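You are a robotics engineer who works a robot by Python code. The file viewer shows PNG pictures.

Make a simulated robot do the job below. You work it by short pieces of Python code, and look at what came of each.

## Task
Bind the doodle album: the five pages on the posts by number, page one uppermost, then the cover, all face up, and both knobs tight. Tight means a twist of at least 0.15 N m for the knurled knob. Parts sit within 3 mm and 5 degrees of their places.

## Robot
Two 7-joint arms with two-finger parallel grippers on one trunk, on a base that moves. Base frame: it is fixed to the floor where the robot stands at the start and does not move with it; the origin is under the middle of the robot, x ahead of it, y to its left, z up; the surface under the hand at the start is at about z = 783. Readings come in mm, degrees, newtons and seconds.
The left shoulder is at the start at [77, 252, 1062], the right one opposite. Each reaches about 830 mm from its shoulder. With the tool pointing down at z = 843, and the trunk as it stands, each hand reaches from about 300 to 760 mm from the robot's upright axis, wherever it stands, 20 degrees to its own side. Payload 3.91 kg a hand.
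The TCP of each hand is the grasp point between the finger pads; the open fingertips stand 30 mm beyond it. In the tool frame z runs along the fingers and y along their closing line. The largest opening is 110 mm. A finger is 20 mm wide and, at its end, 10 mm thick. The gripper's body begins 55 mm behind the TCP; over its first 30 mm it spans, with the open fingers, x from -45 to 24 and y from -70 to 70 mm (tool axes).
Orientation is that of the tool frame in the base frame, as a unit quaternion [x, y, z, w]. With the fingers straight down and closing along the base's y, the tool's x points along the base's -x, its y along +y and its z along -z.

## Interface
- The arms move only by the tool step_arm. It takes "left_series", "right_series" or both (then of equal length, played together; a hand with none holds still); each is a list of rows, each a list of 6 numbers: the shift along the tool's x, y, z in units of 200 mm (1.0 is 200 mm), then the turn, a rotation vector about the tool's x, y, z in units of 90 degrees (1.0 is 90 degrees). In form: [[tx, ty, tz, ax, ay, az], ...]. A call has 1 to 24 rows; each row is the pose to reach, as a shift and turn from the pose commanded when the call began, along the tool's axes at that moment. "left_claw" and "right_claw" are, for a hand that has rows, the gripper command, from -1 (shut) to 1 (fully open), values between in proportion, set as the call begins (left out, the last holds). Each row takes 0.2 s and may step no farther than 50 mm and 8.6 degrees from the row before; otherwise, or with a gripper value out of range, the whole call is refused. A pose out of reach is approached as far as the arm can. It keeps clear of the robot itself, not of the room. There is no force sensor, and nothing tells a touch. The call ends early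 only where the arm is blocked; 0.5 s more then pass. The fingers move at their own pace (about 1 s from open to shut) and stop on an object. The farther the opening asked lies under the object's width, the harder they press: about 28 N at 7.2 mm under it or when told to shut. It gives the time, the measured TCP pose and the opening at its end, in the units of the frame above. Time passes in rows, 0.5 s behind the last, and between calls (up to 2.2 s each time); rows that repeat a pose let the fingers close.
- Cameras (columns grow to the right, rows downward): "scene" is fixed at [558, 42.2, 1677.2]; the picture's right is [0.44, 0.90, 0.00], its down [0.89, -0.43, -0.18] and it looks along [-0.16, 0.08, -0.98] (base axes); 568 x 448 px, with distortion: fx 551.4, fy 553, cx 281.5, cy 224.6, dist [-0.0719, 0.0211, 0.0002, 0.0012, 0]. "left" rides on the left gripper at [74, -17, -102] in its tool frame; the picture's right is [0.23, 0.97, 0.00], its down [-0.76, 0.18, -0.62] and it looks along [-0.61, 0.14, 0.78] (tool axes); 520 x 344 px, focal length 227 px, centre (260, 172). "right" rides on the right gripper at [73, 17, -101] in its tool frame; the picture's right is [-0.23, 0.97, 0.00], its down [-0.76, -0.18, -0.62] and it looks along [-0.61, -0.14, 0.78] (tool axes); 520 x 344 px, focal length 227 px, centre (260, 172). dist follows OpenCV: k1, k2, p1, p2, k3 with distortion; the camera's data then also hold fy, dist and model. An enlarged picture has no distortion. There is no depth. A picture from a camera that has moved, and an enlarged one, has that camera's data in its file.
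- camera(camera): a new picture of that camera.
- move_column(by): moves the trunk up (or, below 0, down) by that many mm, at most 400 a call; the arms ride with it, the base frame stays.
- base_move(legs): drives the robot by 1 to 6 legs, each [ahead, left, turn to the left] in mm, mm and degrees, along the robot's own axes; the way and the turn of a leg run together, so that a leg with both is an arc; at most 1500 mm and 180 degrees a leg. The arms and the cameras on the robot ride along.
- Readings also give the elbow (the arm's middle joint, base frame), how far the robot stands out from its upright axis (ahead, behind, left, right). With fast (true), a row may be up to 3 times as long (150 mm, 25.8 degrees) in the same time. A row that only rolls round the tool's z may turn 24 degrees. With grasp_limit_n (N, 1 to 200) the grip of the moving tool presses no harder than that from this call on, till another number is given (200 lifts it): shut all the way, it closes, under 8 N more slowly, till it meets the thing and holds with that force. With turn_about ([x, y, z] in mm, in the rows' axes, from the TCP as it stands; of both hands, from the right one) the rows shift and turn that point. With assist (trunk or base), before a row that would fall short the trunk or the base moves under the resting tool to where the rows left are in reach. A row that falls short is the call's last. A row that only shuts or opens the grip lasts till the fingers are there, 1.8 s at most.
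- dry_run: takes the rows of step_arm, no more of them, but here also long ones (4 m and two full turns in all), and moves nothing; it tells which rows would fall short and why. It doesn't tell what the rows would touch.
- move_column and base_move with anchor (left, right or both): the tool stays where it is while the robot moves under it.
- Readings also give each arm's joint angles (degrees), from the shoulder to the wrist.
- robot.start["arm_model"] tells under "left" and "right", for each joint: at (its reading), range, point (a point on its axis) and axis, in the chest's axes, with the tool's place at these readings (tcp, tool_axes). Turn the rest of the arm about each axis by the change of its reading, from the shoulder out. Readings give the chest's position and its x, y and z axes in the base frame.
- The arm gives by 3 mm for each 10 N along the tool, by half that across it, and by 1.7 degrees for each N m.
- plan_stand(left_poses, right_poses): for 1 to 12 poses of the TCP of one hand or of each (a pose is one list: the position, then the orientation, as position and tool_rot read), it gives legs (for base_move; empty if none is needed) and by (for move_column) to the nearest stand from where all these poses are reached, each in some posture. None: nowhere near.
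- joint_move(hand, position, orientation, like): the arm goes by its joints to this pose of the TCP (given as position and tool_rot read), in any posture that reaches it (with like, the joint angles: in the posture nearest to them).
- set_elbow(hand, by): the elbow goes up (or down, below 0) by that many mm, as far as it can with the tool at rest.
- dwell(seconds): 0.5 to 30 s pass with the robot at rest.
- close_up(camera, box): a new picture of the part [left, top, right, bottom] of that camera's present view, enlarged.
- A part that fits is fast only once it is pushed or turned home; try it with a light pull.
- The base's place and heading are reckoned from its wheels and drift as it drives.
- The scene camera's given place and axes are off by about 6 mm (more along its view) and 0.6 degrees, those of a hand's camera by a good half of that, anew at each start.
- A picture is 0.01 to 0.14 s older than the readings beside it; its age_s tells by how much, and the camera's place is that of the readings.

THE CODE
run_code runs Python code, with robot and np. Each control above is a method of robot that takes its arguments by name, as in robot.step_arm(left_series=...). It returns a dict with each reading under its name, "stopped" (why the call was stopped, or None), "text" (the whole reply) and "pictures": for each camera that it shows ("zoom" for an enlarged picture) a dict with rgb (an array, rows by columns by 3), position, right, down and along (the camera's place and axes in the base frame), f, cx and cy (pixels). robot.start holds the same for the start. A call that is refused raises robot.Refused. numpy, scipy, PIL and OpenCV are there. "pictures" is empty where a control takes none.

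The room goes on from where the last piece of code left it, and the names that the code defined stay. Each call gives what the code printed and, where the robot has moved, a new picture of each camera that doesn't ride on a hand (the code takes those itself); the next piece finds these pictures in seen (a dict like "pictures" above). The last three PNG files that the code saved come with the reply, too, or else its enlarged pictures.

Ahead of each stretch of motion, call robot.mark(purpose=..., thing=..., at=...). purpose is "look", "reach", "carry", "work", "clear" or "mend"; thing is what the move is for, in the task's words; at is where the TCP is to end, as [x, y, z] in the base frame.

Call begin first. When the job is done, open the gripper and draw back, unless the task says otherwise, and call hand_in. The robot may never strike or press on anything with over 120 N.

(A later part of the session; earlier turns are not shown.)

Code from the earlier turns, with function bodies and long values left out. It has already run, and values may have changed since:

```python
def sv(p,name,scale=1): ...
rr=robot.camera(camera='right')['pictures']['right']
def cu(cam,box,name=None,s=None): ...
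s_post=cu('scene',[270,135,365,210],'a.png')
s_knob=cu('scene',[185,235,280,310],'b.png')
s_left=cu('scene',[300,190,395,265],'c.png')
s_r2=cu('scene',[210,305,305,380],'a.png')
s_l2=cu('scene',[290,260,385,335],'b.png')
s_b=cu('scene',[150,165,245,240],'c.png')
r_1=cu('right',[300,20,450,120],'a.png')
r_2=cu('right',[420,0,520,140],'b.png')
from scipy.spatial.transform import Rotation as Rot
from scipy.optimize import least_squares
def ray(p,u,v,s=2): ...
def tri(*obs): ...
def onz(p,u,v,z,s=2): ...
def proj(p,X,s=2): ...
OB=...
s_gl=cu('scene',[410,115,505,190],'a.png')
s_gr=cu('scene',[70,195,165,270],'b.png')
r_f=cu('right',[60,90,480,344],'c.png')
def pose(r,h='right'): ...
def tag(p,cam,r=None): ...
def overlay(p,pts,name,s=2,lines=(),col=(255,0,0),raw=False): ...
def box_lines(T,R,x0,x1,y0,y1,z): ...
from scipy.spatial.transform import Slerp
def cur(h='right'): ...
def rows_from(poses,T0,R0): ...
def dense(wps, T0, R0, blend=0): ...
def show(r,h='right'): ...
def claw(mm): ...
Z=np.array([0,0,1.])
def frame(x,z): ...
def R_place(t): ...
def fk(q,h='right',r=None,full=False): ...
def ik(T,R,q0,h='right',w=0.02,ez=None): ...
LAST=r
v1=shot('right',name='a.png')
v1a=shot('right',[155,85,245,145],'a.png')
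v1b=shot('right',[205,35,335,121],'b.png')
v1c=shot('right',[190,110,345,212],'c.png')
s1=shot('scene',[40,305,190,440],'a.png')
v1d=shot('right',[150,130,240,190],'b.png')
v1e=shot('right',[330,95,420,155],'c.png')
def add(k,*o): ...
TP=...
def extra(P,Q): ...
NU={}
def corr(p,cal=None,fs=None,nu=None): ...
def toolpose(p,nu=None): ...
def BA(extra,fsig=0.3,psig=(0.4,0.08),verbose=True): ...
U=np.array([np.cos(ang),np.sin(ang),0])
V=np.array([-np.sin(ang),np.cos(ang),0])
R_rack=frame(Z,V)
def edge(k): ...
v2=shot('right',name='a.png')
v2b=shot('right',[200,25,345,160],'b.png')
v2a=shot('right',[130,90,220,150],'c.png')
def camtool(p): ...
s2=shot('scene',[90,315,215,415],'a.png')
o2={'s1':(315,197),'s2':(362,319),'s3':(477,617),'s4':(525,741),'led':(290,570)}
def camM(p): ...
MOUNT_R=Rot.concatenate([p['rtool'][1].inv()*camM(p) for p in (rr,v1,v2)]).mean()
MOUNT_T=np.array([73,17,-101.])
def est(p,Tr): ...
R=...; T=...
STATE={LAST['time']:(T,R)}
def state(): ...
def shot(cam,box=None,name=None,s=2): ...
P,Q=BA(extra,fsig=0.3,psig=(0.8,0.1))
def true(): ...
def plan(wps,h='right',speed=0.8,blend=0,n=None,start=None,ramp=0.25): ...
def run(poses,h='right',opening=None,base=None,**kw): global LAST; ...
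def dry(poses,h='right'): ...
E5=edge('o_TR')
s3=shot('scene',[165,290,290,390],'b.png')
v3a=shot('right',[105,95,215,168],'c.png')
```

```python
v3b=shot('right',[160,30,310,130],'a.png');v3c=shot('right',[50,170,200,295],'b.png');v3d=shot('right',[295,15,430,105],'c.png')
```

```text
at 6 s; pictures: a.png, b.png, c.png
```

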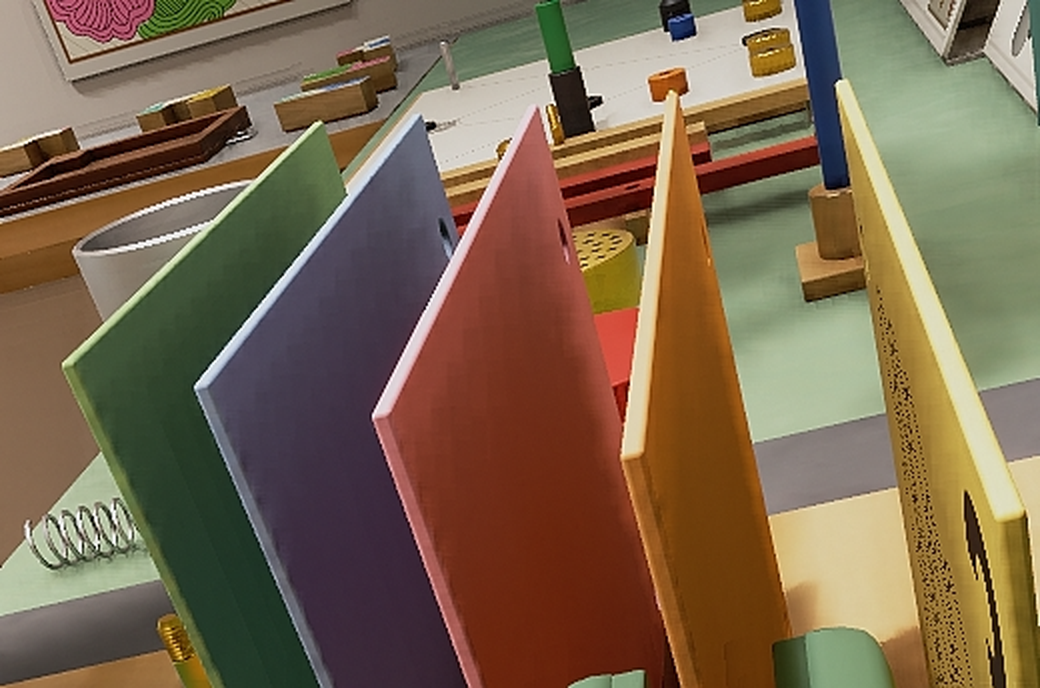

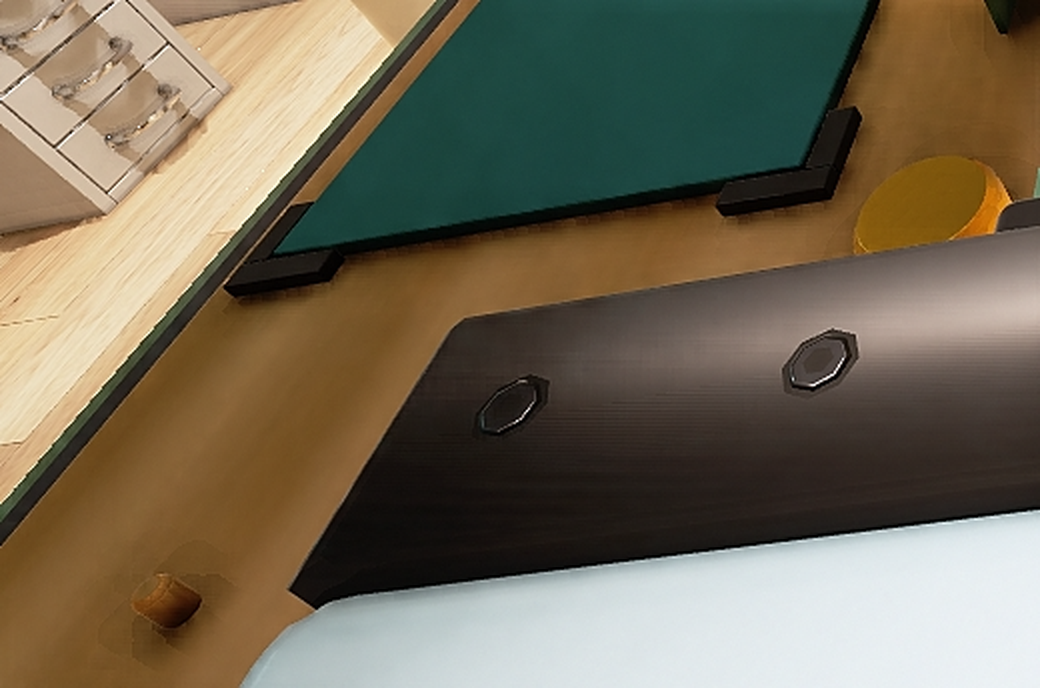

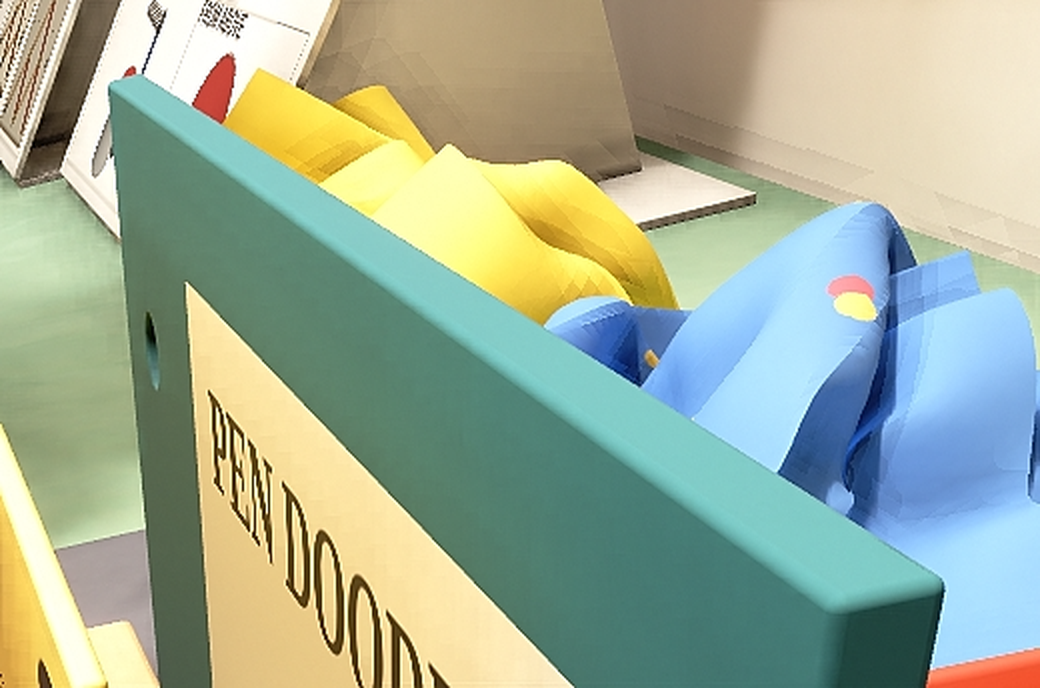

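```python
add('g_TR',(v3b,68,364));add('b_TR',(v3b,202,386));add('p_TR',(v3b,381,416));add('o_TR',(v3b,632,456));add('y_TR',(v3b,1011,517));add('c_TRf',(v3d,828,608));add('c_TLf',(v3d,109,84))
add('g_TL',(v3b,317,122));add('b_TL',(v3b,415,114));add('p_TL',(v3b,533,105));add('o_TL',(v3b,674,92));add('y_TL',(v3b,842,81))
add('postN',(v3a,369,318));add('postF',(v3a,743,232));add('postNb',(v3a,440,442));add('base_NR',(v3c,272,252));add('base_FR',(v3c,804,166));add('g_BRback',(v3c,1007,33));add('knobA',(v3c,922,204))
add('peg2',(s_b,443,649),(v3c,154,592))
for k,uv in {'s1':(204,184),'s2':(254,304),'s3':(378,600),'s4':(429,723),'led':(190,555)}.items(): TP[k].append((s3,*uv))
TP['s1'][0]=(v3c,511,405);TP['s2'][0]=(v3c,820,361)
OB['guide_FR']=OB['guide_FR'][:1]+[(v3c,838,166)]
P,Q=BA(extra,fsig=0.3,psig=(0.8,0.1))
print(true()[0],(true()[1]*R_rack.inv()).as_rotvec(degrees=True))
```

```text
{'scene': array([ 1.37, -1.63, -0.09, -0.24,  0.76,  0.37]), 'right': array([ -3.43,   2.02, -11.59,   0.17,  -0.12,  -0.07]), 'left': array([ 2.4 , -0.59, -0.29, -0.44,  0.37,  0.15])} {'scene': np.float64(-0.0822164999988619), 'right': np.float64(0.13215810358604727), 'left': np.float64(0.07408092448567452)} {0: array([ 0.77, -0.27, -0.55, -0.05, -0.09, -0.07]), 1: array([ 0.01, -0.17,  0.58,  0.07, -0.04,  0.08]), 4.0: array([-0.04, -0.1 ,  0.22,  0.07,  0.03, -0.02]), 5.6: array([-0.6 ,  0.37,  0.15, -0.02,  0.02, -0.  ])} cost 795.3977300463675 sd [1.59 1.41 3.03 0.09 0.12 0.08 0.23 0.62 0.89 0.08 0.07 0.08]
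g_TR [463.47  91.33 900.79] sd [0.53 0.74 0.74] res [0.2  0.48 0.3  0.29 0.07]
b_TR [487.32  64.25 900.78] sd [0.5  0.69 0.74] res [0.1  0.09 0.08 0.09 0.07]
p_TR [511.35  37.25 900.72] sd [0.49 0.65 0.73] res [0.11 0.29 0.15 0.03 0.07]
g_TL [469.56 248.4  900.63] sd [0.66 1.14 0.76] res [0.09 0.98 0.63 0.69 0.23]
b_TL [493.6  221.41 900.6 ] sd [0.63 1.06 0.75] res [0.07 0.77 0.33 0.54 0.29]
p_TL [517.72 194.27 900.66] sd [0.61 0.97 0.75] res [0.05 0.65 0.31 0.2  0.17 0.11]
o_TL [541.85 167.09 900.74] sd [0.6  0.91 0.75] res [0.17 0.35 0.63 0.22 0.3  0.3 ]
y_TL [565.77 140.13 900.59] sd [0.6  0.84 0.74] res [0.08 0.08 0.51 0.13 0.21 0.03]
c_TLf [588.2  117.02 910.61] sd [0.61 0.79 0.74] res [0.07 0.35 0.15 0.06]
g_BRback [464.17  91.17 796.18] sd [0.55 0.82 0.91] res [0.03 1.06 0.17 0.15 0.37]
b_BRback [488.21  64.23 796.25] sd [0.53 0.77 0.92] res [0.03 0.26 0.15]
p_BRback [512.54  37.3  796.28] sd [0.52 0.73 0.92] res [0.1  0.52 0.17]
g_BLback [470.73 248.66 796.27] sd [0.69 1.23 0.94] res [0.17 1.54]
knobA [435.    -9.31 807.48] sd [0.54 0.7  0.9 ] res [ 0.41  0.19  0.39 54.92]
knobB [462.24  33.07 807.52] sd [0.52 0.72 0.89] res [0.06 0.14 0.08]
peg [417.7  -13.82 802.88] sd [0.57 0.7  0.92] res [0.05 1.01 0.19]
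base_FR [429.74  58.88 799.24] sd [0.57 0.77 0.94] res [0.13 0.18 0.38]
guide_FR [437.14  52.17 803.32] sd [0.61 0.82 1.06] res [0.52 2.99]
g_holeU [469.61 236.16 879.91] sd [0.67 1.13 1.38] res [0.13 0.93]
g_holeL [469.72 236.43 814.07] sd [0.68 1.19 1.19] res [0.33 1.02 1.25]
b_holeU [493.68 209.35 880.48] sd [0.64 1.05 0.99] res [0.36 1.38 1.25]
b_holeL [494.11 209.15 813.53] sd [0.65 1.1  1.56] res [0.1  0.72]
c_TRf [581.47 -47.96 910.88] sd [0.52 0.62 0.73] res [0.2  1.47 0.19 0.25 0.05]
base_FL [436.95 222.89 799.54] sd [0.67 1.16 0.96] res [0.11 0.47]
y_TR [559.33 -16.96 900.73] sd [0.5  0.62 0.74] res [0.05 0.67 0.31 0.12 0.13]
c_BRf [581.68 -47.56 796.31] sd [0.56 0.68 0.92] res [0.06 0.89 0.11]
o_TR [535.42  10.29 900.64] sd [0.49 0.64 0.73] res [0.02 0.05 0.16 0.07]
postN [344.9  210.91 823.28] sd [0.81 1.15 0.89] res [0.14 0.19 0.18 0.28]
postF [411.12 208.33 823.33] sd [0.68 1.11 0.87] res [0.11 0.16 0.34 0.11]
postNb [344.76 210.87 799.63] sd [0.81 1.15 0.93] res [0.21 0.19 0.24 0.36]
postFb [411.02 208.33 799.55] sd [0.68 1.12 0.92] res [0.1  0.12 0.28]
base_NR [315.1   63.4  799.67] sd [0.83 0.84 0.94] res [0.04 0.24 0.72]
peg2 [347.37 -11.51 802.03] sd [0.74 0.72 0.98] res [0.12 0.12]
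s1 [ 24.31 -46.06 -65.94] [0.33 0.83 0.4  0.94]
s2 [ 24.3  -25.22 -65.97] [0.48 0.42 0.43 0.74]
s3 [ 24.29  25.35 -65.91] [0.33 0.4  0.08 1.02]
s4 [ 24.31  46.12 -65.94] [0.27 1.14 0.6  0.77]
led [ 25.5    6.74 -90.04] [0.18 0.36 0.68 0.77]
fm [  9.22 -56.95  30.24] [4.25 8.21]
fp [ 8.95 56.71 31.24] [1.08 5.24]
[534.88   2.3  862.39] [0.05 0.14 0.23]
at 6 s; pictures: none, as the robot has not moved
```

```python
OB['knobB'].append(OB['knobA'].pop());OB.pop('guide_FR')
P,Q=BA(extra,fsig=0.3,psig=(0.8,0.1),verbose=False)
for k in('postN','postF','o_TR','o_TL','knobA','knobB'):print(k,P[k])
BZ=796.3
def boxpts(lo,hi,step=8):
    g=[np.linspace(lo[i],hi[i],max(2,int((hi[i]-lo[i])/step)+1)) for i in range(3)]
    X=np.stack(np.meshgrid(*g,indexing='ij'),-1).reshape(-1,3)
    return X[np.any((X==lo)|(X==hi),1)]
GRIP=np.vstack([boxpts((-25,-55,-76),(25,55,-57)),boxpts((-26,-56,-102),(26,56,-76)),boxpts((-50,-22,-105),(-24,22,-70)),boxpts((65,0,-135),(105,40,-98)),boxpts((-42,-42,-230),(42,42,-102))])
def FING(o): return np.vstack([boxpts((-10,o/2,0),(10,o/2+11,31),5),boxpts((-10,-o/2-11,0),(10,-o/2,31),5),boxpts((-12,o/2,-57),(12,o/2+15,0),5),boxpts((-12,-o/2-15,-57),(12,-o/2,0),5)])
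RB=Rot.from_matrix(np.stack([U,V,Z],1))
def obst(names):
    O={}
    for n in names:
        if n=='c': O[n]=(P['c_TRf'],np.array([0,0,-114.6]),np.array([4.5,165.5,0]))
        else: O[n]=(P[n+'_TR'],np.array([-1,0,-104.5]),np.array([1,157,0]))
    for n in('knobA','knobB'):O[n]=(P[n],np.array([-12.5,-12.5,-12]),np.array([12.5,12.5,0]))
    for n in('peg','peg2'):O[n]=(P[n],np.array([-2.5,-2.5,-7]),np.array([2.5,2.5,0]))
    O['board']=(np.array([305,-55,BZ]),np.array([0,0,-12]),np.array([295,315,0]))
    O['table']=(np.array([255,-195,785]),np.array([0,0,-30]),np.array([600,900,0]))
    return O
def clearance(poses,pts,O):
    out={}
    for i,(T,R) in enumerate(poses):
        W=T+R.apply(pts)
        for n,(o,lo,hi) in O.items():
            L=RB.inv().apply(W-o);d=np.linalg.norm(np.maximum(np.maximum(lo-L,L-hi),0),axis=1).min()
            if n not in out or d<out[n][0]: out[n]=(round(float(d),1),i)
    return out
Tg,Rg=true()
Mg=Rg.inv()
cTR=P['o_TR'];hl=[Mg.apply(cTR+V*144.7-Z*dz-Tg) for dz in(85.3,19.1)];print('holes in tool',hl)
HOLES=np.array([[h[0],0,h[2]] for h in hl])
def place_pose(H,tilt,dz):
    # tool pose with the holes (tool frame, near then far) over the post tips, dz above them
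    d=H[1]-H[0];d/=np.linalg.norm(d);n=np.array([0,1.,0]);n-=d*(n@d);n/=np.linalg.norm(n)
    Fp=Rot.from_matrix(np.stack([d,n,np.cross(d,n)],1))
    u=P['postF']-P['postN'];u[2]=0;u/=np.linalg.norm(u);v=np.cross(Z,u)
    R=frame(u,v*np.cos(np.radians(tilt))-Z*np.sin(np.radians(tilt)))*Fp.inv()
    return (P['postF']+P['postN'])/2+Z*dz-R.apply(H.mean(0)),R
Th,Rh=place_pose(HOLES,11,9);print(Th)
def carry_path(Tg,Rg,Th,Rh,lift=128):
    sl=Slerp([0,1],Rot.concatenate([Rg,Rh]))
    a=Tg+Z*lift;b=np.array([Th[0]+8,Th[1]-4,Tg[2]+lift-35])
    return [(a,Rg),((a+b)/2+Z*14,sl(0.42)),(b,sl(0.85)),(Th+Z*25,Rh),(Th,Rh)]
wps=carry_path(Tg,Rg,Th,Rh);path=plan(wps,n=22,blend=0.6,ramp=0.15)
fine=plan(wps,n=80,blend=0.6)
PAGE=boxpts((-66.2,-1,8),(38.3,1,165),6)
O=obst(['g','b','p','y','c'])
print(clearance(fine,np.vstack([GRIP,FING(2)]),O));print(clearance(fine[10:],PAGE,O))
print(max(np.degrees((path[i][1].inv()*path[i+1][1]).magnitude()) for i in range(len(path)-1)),max(np.linalg.norm(path[i][0]-path[i+1][0]) for i in range(len(path)-1)))
dry(path)
```

```text
{'scene': array([ 2.75, -1.66, -0.04, -0.24,  0.66,  0.37]), 'right': array([ -3.35,   2.15, -11.46,   0.17,  -0.14,  -0.09]), 'left': array([ 2.56, -0.75,  0.13, -0.39,  0.36,  0.11])} {'scene': np.float64(-0.060944792714523716), 'right': np.float64(0.10979796203920547), 'left': np.float64(0.07206777598261818)} {0: array([ 0.46, -0.24, -0.47, -0.07, -0.08, -0.06]), 1: array([-0.02, -0.2 ,  0.51,  0.05, -0.02,  0.07]), 4.0: array([-0.06, -0.1 ,  0.09,  0.06,  0.03, -0.03]), 5.6: array([-0.6 ,  0.51, -0.02, -0.01, -0.01,  0.01])} cost 85.96072383476442 sd [1.58 1.4  3.02 0.09 0.11 0.08 0.23 0.61 0.89 0.07 0.07 0.08]
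postN [344.75 210.83 822.99]
postF [410.97 208.25 823.05]
o_TR [535.37  10.36 900.33]
o_TL [541.74 167.16 900.45]
knobA [434.66  -9.75 807.35]
knobB [462.07  32.98 807.39]
holes in tool [array([-47.38,   0.91, 152.58]), array([ 18.82,   0.78, 152.66])]
[386.12  59.27 861.15]
{'g': (59.8, 64), 'b': (46.9, 0), 'p': (12.2, 11), 'y': (8.1, 11), 'c': (8.5, 0), 'knobA': (17.4, 79), 'knobB': (51.1, 79), 'peg': (17.1, 79), 'peg2': (18.9, 79), 'board': (16.6, 0), 'table': (27.6, 0)}
{'g': (19.2, 24), 'b': (19.4, 20), 'p': (20.9, 15), 'y': (23.2, 1), 'c': (47.5, 0), 'knobA': (80.6, 69), 'knobB': (60.4, 69), 'peg': (95.2, 69), 'peg2': (96.2, 69), 'board': (32.4, 69), 'table': (43.7, 69)}
6.199979280833978 35.74059761590047
every row is in reach
at 6 s; pictures: scene
```

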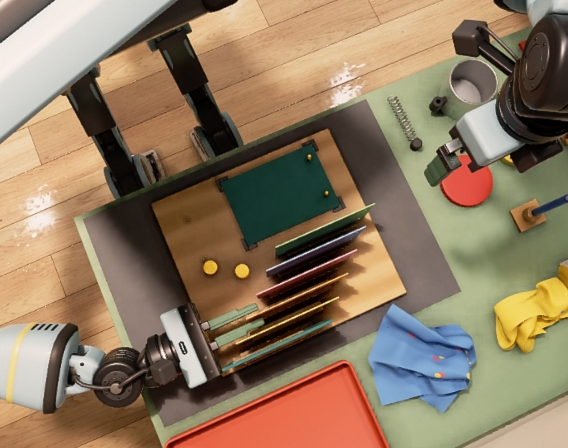

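```python
Tg,Rg=true()
run([(Tg,Rg)],opening=0)
v4=shot('right',[160,30,310,130],'a.png');s4=shot('scene',[200,260,360,370],'b.png')
```

```text
t 6.2 stopped None right [535.7   1.9 862. ] z [0.036, 0.999, 0.002] x [0.002, -0.002, 1.0] open 0.7 j [93.4, 35.0, -82.5, 89.5, -9.3, 34.3, -107.0] elbow [332.0, -416.6, 925.4]
  est [535.55   1.8  862.77] err [ 0.66 -0.64  0.55] [-0.07 -0.01 -0.05]
at 6 s; pictures: scene, a.png, b.png
```

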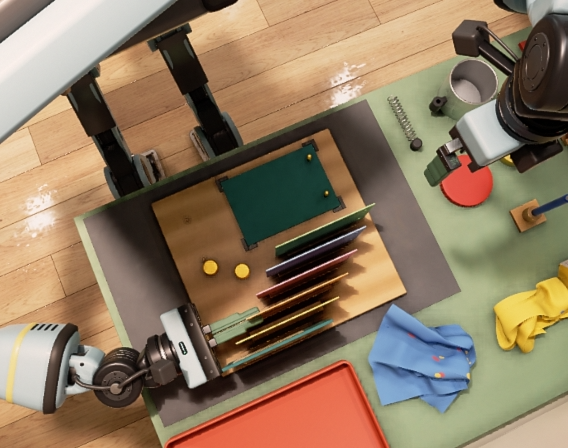

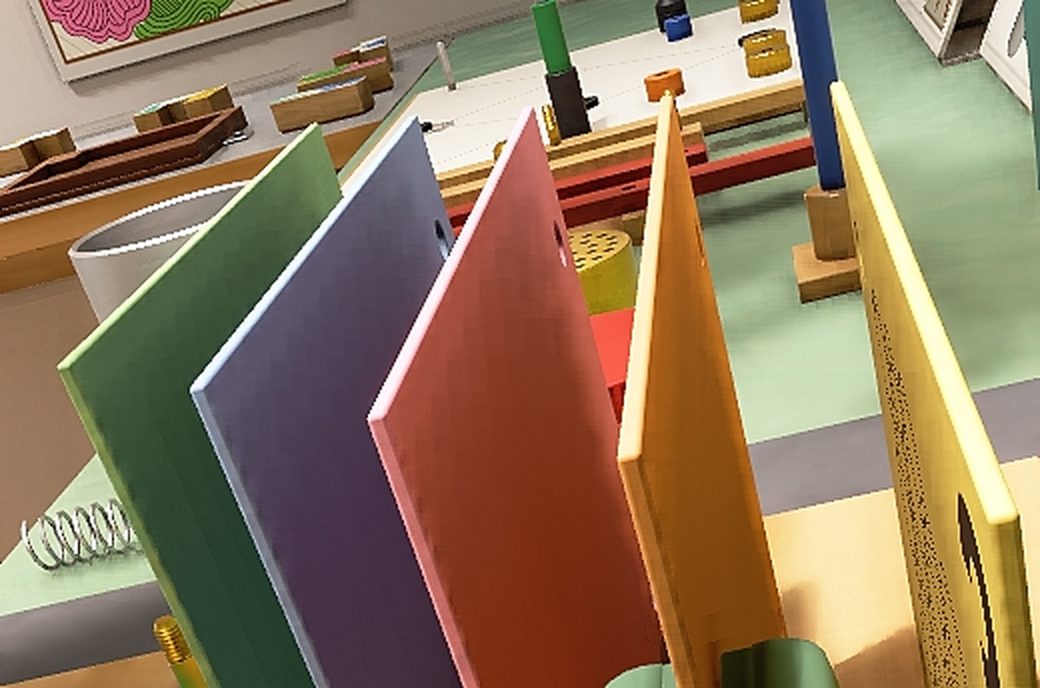

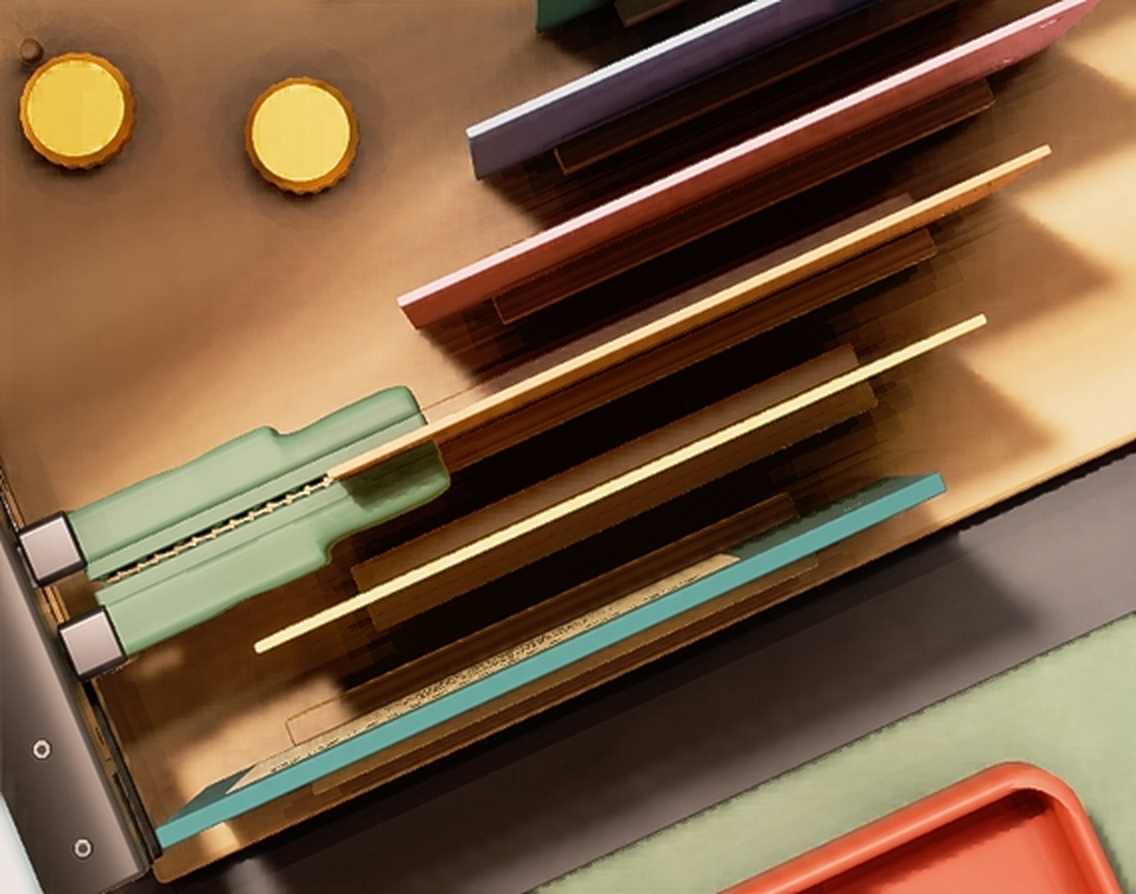

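```python
Tg,Rg=true()
Th,Rh=place_pose(HOLES,11,11)
robot.mark(purpose='carry',thing='page five',at=[float(x) for x in Th-Z*16])
path=plan(carry_path(Tg,Rg,Th,Rh),n=22,blend=0.6,ramp=0.15)
run(path)
v5=shot('right',name='a.png');s5=shot('scene',[270,135,365,210],'b.png')
def boxat(cam,X,w):
    p=shot(cam);q=corr(p);u,v=proj(q,X,1);h=w*p['rgb'].shape[0]/p['rgb'].shape[1];return [u-w/2,v-h/2,u+w/2,v+h/2]
PM=(P['postN']+P['postF'])/2
v5a=shot('right',boxat('right',PM,100),'c.png')
```

```text
t 11.0 stopped None right [385.2  58.2 861.2] z [0.035, 0.979, -0.198] x [0.999, -0.035, 0.002] open 0.7 j [103.6, 36.5, -101.1, 121.6, 19.1, -1.3, -43.8] elbow [342.9, -426.4, 969.3]
  est [385.89  58.56 861.11] err [-0.23 -0.71 -2.03] [-0.37 -0.19  0.29]
at 11 s; pictures: scene, a.png, b.png, c.png
```

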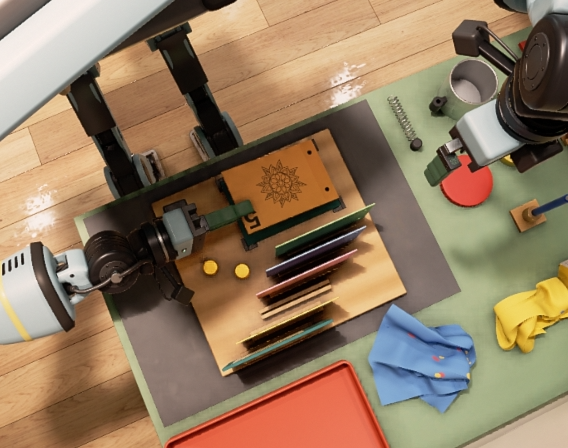

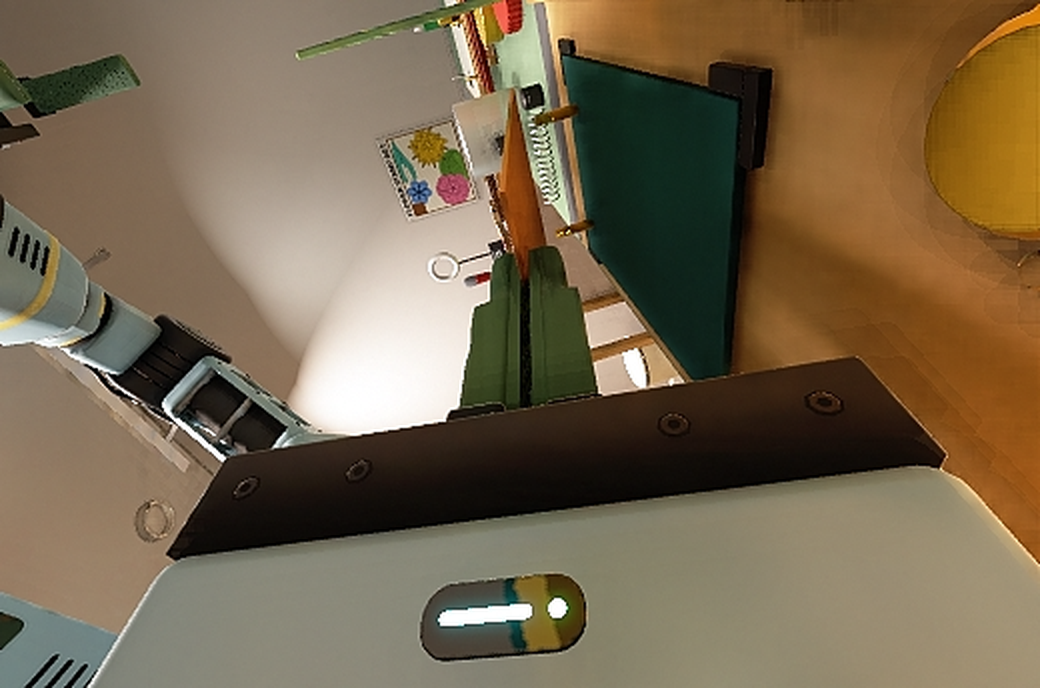

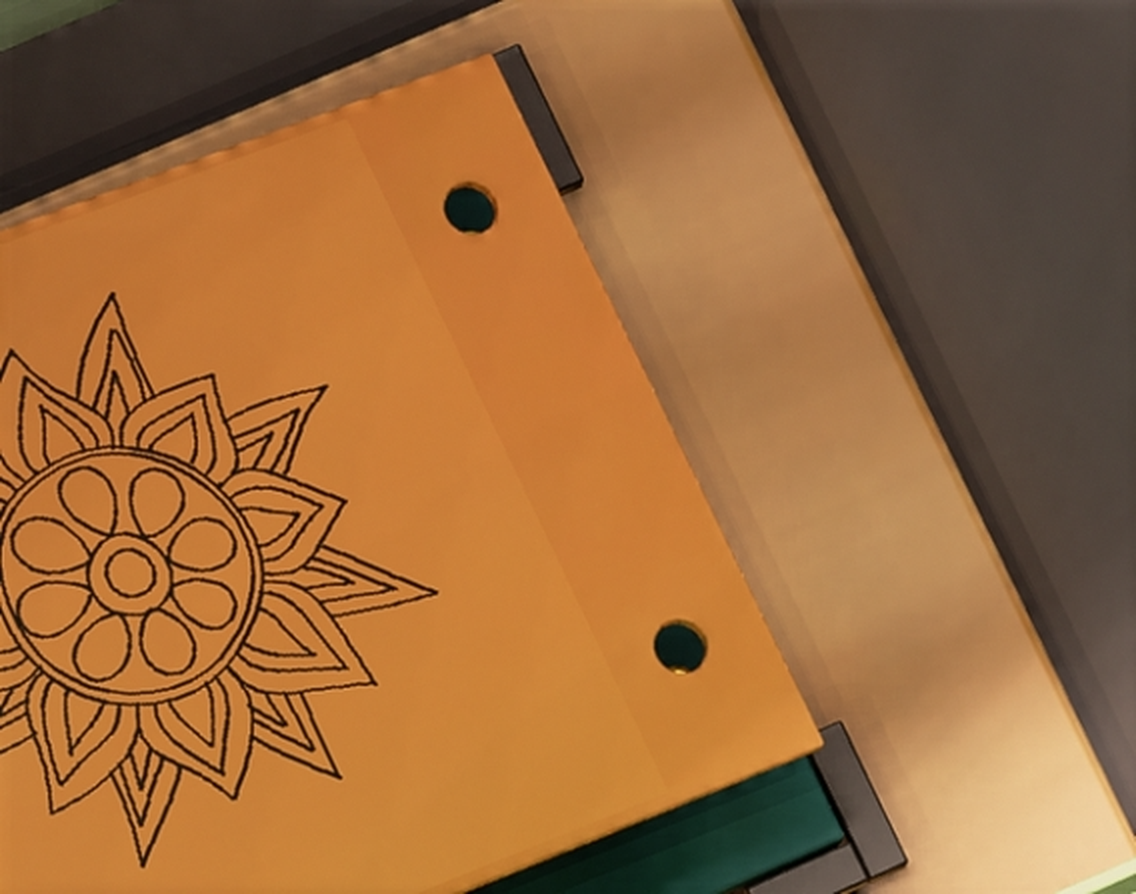

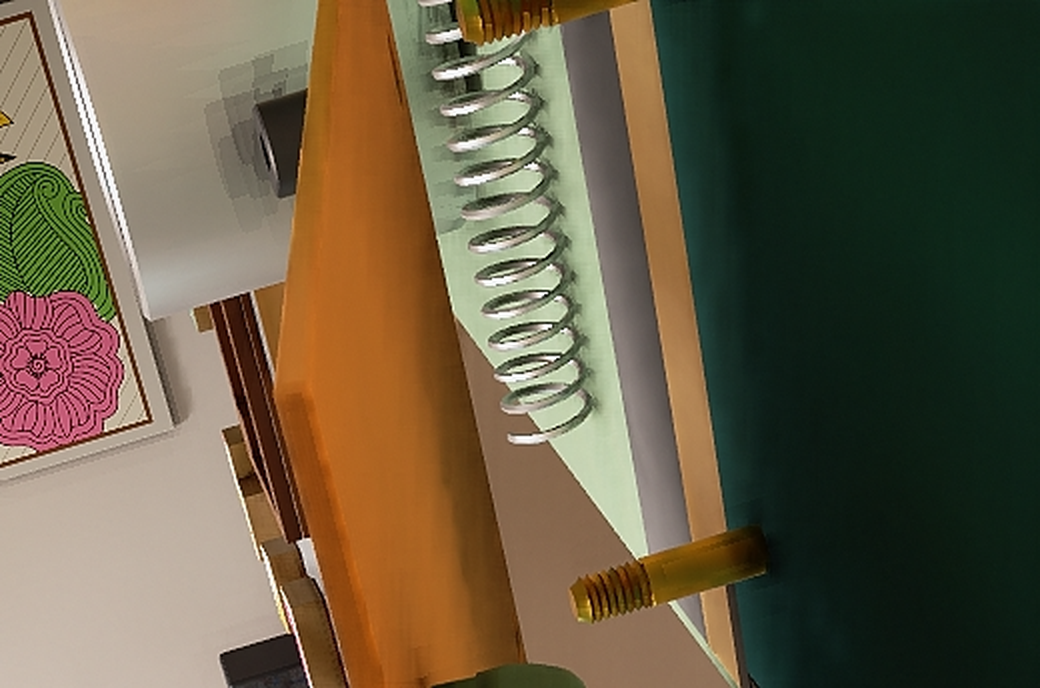

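```python
v5a=shot('right',[205,35,345,128],'a.png');v5b=shot('right',[235,35,315,88],'b.png');v5c=shot('right',[270,10,400,96],'c.png')
```

```text
at 11 s; pictures: a.png, b.png, c.png
```

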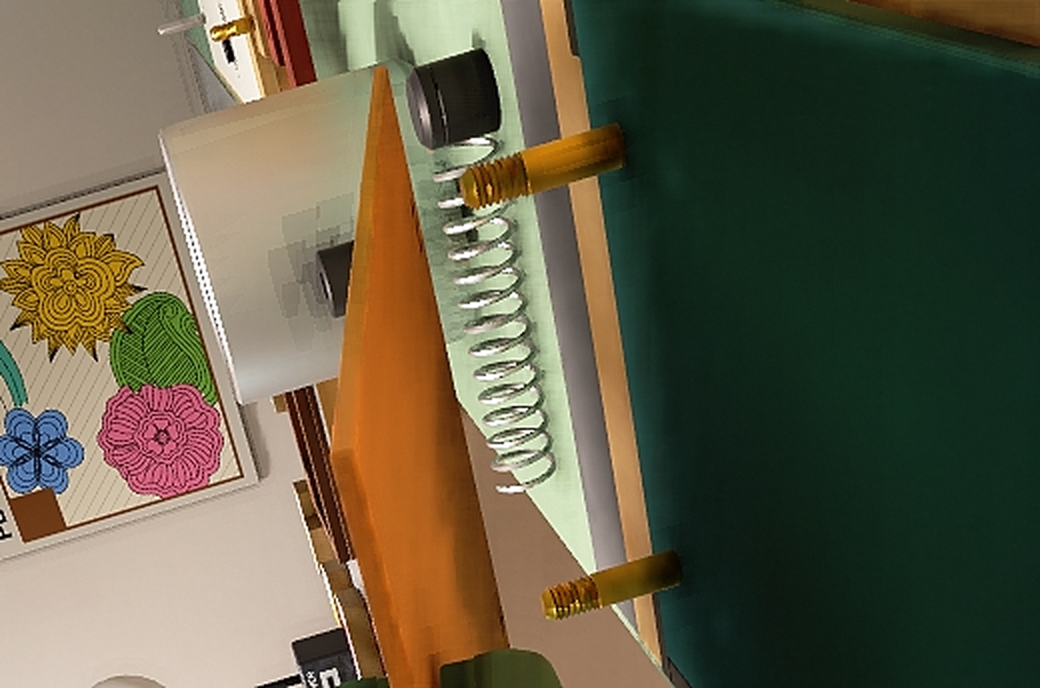

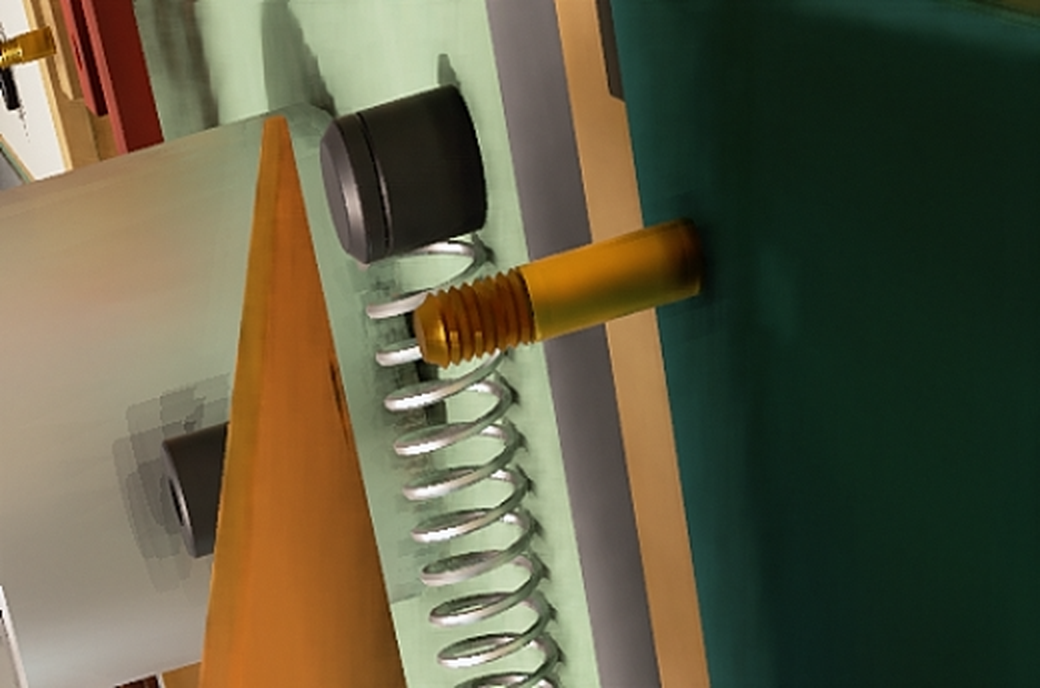

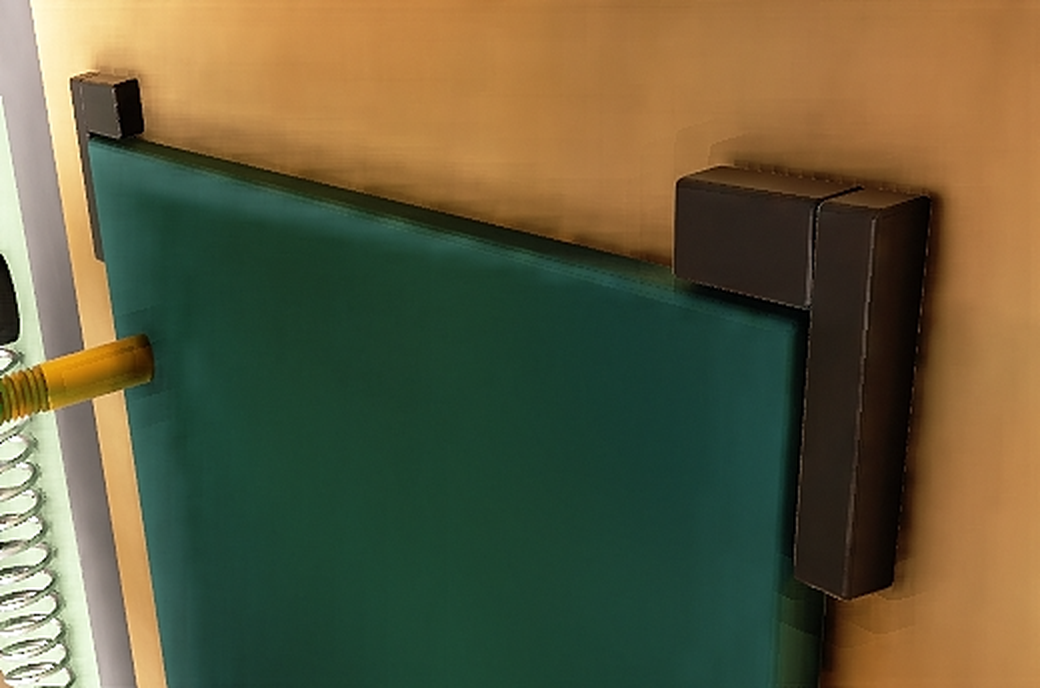

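```python
import cv2
add('postF',(v5b,417,331));add('postFb',(v5b,695,257));add('postN',(v5a,544,604));add('postNb',(v5a,676,567));add('base_FL',(v5c,89,137));add('base_FR',(v5c,797,319))
s5g=shot('scene',[150,185,270,280],'a.png')
P,Q=BA(extra,fsig=0.3,psig=(0.8,0.1),verbose=False)
for k in('postN','postF','postNb','postFb','base_FL','base_FR'):print(k,P[k],np.array([np.linalg.norm(proj(corr(p),P[k])-[u,v])*np.linalg.norm(P[k]-p['position'])/p['f']/2 for p,u,v in OB[k]]))
Xc,e=tri((corr(s5),822,744),(corr(v5b),266,118));print('corner top',Xc,e)
T,R=true();print(T,'in tool',R.inv().apply(Xc-T))
def rim(p,u,v,rad,name=None):
    # outer rim of a hole: first departure from the page's colour, going inward
    im=cv2.GaussianBlur(np.asarray(p['rgb']).astype(np.float32),(0,0),0.5);c=np.array([u,v])/2;r0=rad/2
    for it in range(3):
        pts=[]
        for a in np.linspace(0,2*np.pi,48,endpoint=False):
            d=np.array([np.cos(a),np.sin(a)]);rs=np.arange(r0+5,r0-6,-0.1);xy=(c+rs[:,None]*d-0.5).astype(np.float32)
            col=cv2.remap(im,xy[:,:1],xy[:,1:],cv2.INTER_LINEAR)[:,0];df=np.linalg.norm(col-col[:15].mean(0),axis=1)
            pk=[i for i in range(1,len(df)-1) if df[i]>18 and df[i]>=df[i-1] and df[i]>=df[i+1]];top=df[pk[0]] if pk else df.max()
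            if top>18: pts.append(c+rs[np.argmax(df>top/2)]*d)
        pts=np.array(pts);s=least_squares(lambda x:np.linalg.norm(pts-x[:2],axis=1)-x[2],np.r_[c,r0],loss='soft_l1',f_scale=0.3);c=s.x[:2];r0=s.x[2]
    return c*2,r0*2,np.abs(s.fun).mean()
for uv,k in(((470,208),'postN'),((680,646),'postF')):
    c,r_,e=rim(s5,*uv,26);n=R.apply([0,1,0]);o,d=ray(corr(s5),*c);X=o+d*((Xc-o)@n)/(d@n)
    print(k,c,r_,e,'dia',2*r_/2/s5['f']*((X-o)@s5['along']),X,'rel',RB.inv().apply(X-P[k]),'tool',R.inv().apply(X-T))
    print('  underside in hand cam',proj(corr(v5b),X+n*2))
```

```text
{'scene': array([ 2.28, -1.2 ,  1.28, -0.24,  0.7 ,  0.35]), 'right': array([ -3.24,   2.56, -10.55,   0.22,  -0.11,  -0.11]), 'left': array([ 2.23, -0.99,  0.71, -0.4 ,  0.38,  0.13])} {'scene': np.float64(-0.054058426545250886), 'right': np.float64(0.07368459813554423), 'left': np.float64(0.08359189302854712)} {0: array([ 0.41, -0.15, -0.85, -0.08, -0.08, -0.06]), 1: array([ 0.19, -0.25,  0.51,  0.03, -0.01,  0.09]), 4.0: array([ 0.16, -0.21,  0.16,  0.04,  0.04, -0.01]), 5.6: array([-0.38,  0.28,  0.1 , -0.02, -0.  ,  0.02]), 11.0: array([-0.72,  0.31,  0.19, -0.07, -0.04, -0.06])} cost 94.18534245930685 sd [1.56 1.36 2.84 0.09 0.11 0.07 0.2  0.55 0.76 0.07 0.06 0.07]
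postN [345.17 210.8  822.4 ] [0.21 0.23 0.17 0.37 0.24]
postF [411.43 208.19 822.63] [0.22 0.   0.32 0.02 0.3 ]
postNb [345.   210.75 798.8 ] [0.16 0.24 0.21 0.21 0.14]
postFb [411.17 208.19 798.75] [0.09 0.11 0.19 0.14]
base_FL [436.8  222.76 798.53] [0.16 0.66 0.27]
base_FR [430.01  58.94 798.11] [0.12 0.29 0.17 0.07]
corner top [428.24 220.19 829.62] [0.14 0.14]
[385.17  58.87 861.3 ] in tool [ 37.09  -1.05 165.85]
postN [470.15 209.13] 24.945718518610455 0.7210938676233588 dia 6.678987852125565 [342.39 211.07 831.7 ] rel [-2.79  0.17  9.3 ] tool [-48.37  -1.05 153.4 ]
  underside in hand cam [ 493.9  1110.34]
postF [680.27 647.64] 25.874709904782783 0.5479389590903673 dia 6.840188562467158 [408.57 208.83 831.97] rel [-2.88  0.52  9.34] tool [ 17.85  -1.05 153.54]
  underside in hand cam [341.46 394.6 ]
at 11 s; pictures: a.png
```

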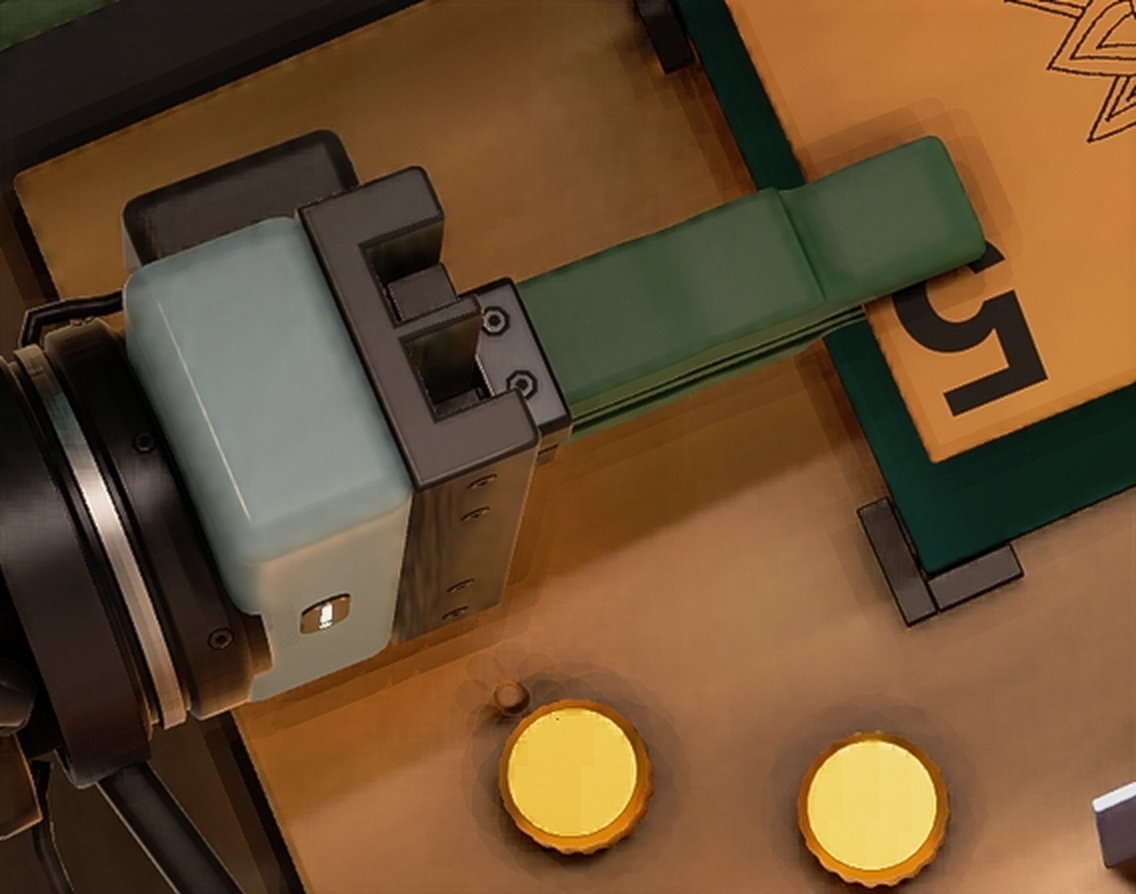

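```python
PM=(P['postN']+P['postF'])/2
zt=PM[2];P['postN'][2]=P['postF'][2]=zt
HOLES=np.array([[-48.37,-0.05,153.4],[17.85,-0.05,153.5]])
Th,Rh=place_pose(HOLES,10,2.6);print(Th,true()[0])
run(plan([(Th,Rh)],n=3))
SB=[270,135,365,210];RBX=[235,35,315,88]
def holes_meas(t=2,H=None,guess=None):
    s=shot('scene',SB,'a.png');T,R=true();H=HOLES if H is None else H;n=R.apply([0,1,0]);out=[]
    for i,k in enumerate(('postN','postF')):
        top=T+R.apply(H[i])-n*t/2;uv=proj(corr(s),top) if guess is None else guess[i]
        c,r_,e=rim(s,*uv,26);o,d=ray(corr(s),*c);X=o+d*((top-o)@n)/(d@n);out.append(c)
        print(k,'pred',uv,'rim',c,round(r_,1),round(e,2),'mid rel',RB.inv().apply(X+n*t/2-P[k]))
    return s,out
s6,c6=holes_meas();v6=shot('right',RBX,'b.png')
T,R=true();print('tip pred',proj(corr(v6),P['postF']))
```

```text
[387.39  57.87 851.72] [385.17  58.87 861.3 ]
t 12.1 stopped None right [386.5  58.6 853. ] z [0.043, 0.984, -0.171] x [0.999, -0.044, -0.0] open 0.7 j [100.3, 36.7, -99.6, 120.4, 17.8, -0.1, -44.8] elbow [339.8, -427.0, 952.5]
  est [387.47  58.65 853.15] err [0.09 0.78 1.43] [-0.04  0.05 -0.26]
postN pred [485.91 239.19] rim [478.86 240.35] 26.0 0.3 mid rel [0.58 0.01 4.13]
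postF pred [690.62 678.71] rim [684.22 678.41] 26.4 0.2 mid rel [ 0.33 -0.11  4.04]
tip pred [377.85 394.64]
at 12 s; pictures: scene, a.png, b.png
```

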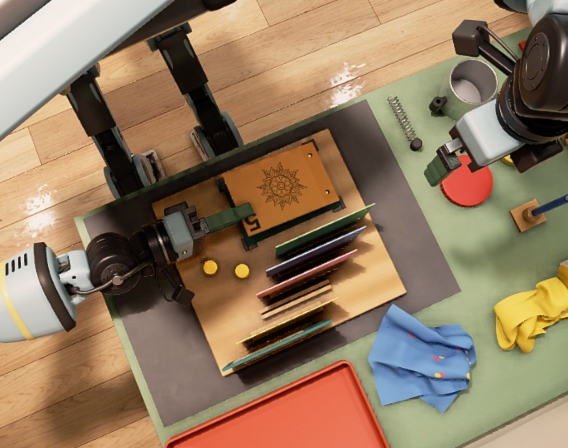

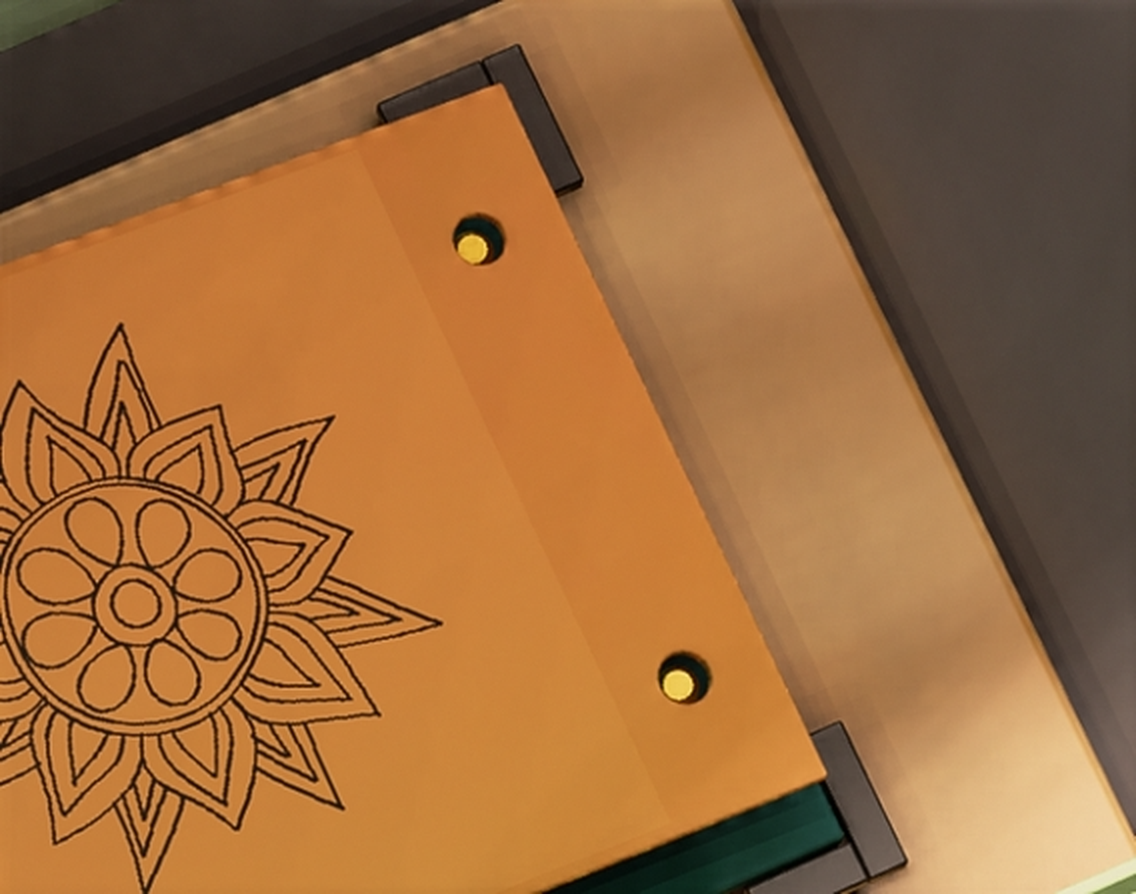

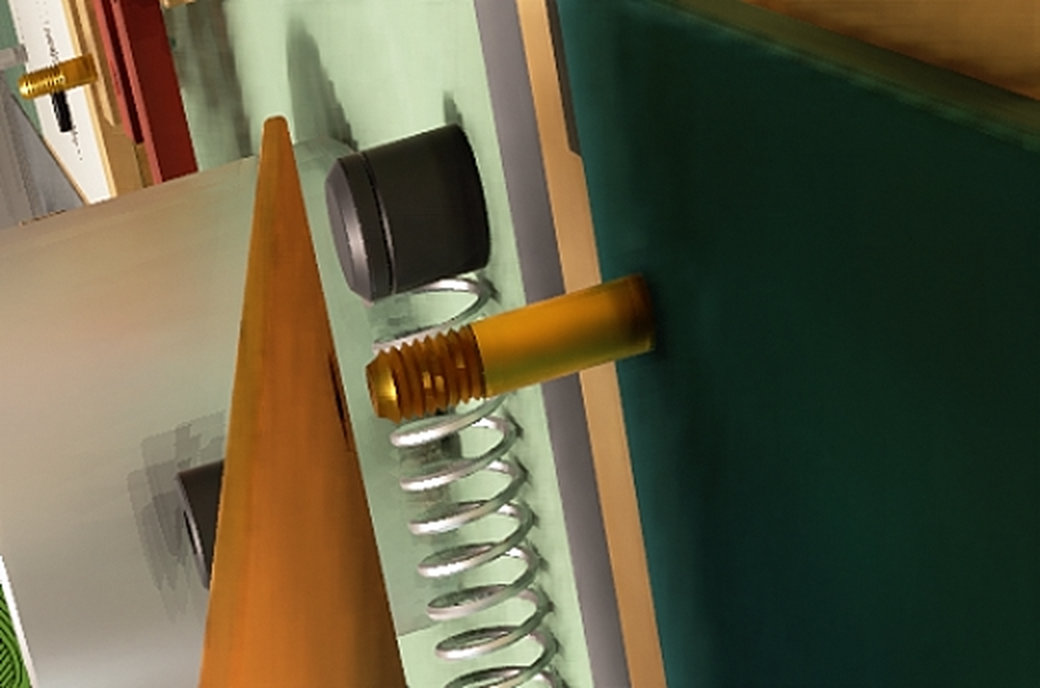

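```python
T,R=true()
run(plan([(T-Z*8.8-U*0.28-V*0.05,R)],n=4))
s7=shot('scene',SB,'a.png');v7=shot('right',[205,35,345,128],'b.png')
```

```text
t 13.2 stopped None right [387.2  58.6 842.9] z [0.043, 0.984, -0.171] x [0.999, -0.044, -0.0] open 0.7 j [99.0, 36.6, -99.6, 119.3, 17.1, 0.7, -45.4] elbow [339.2, -426.3, 942.8]
  est [387.27  58.15 843.01] err [ 0.07 -0.47 -1.34] [0.05 0.1  0.09]
at 13 s; pictures: scene, a.png, b.png
```

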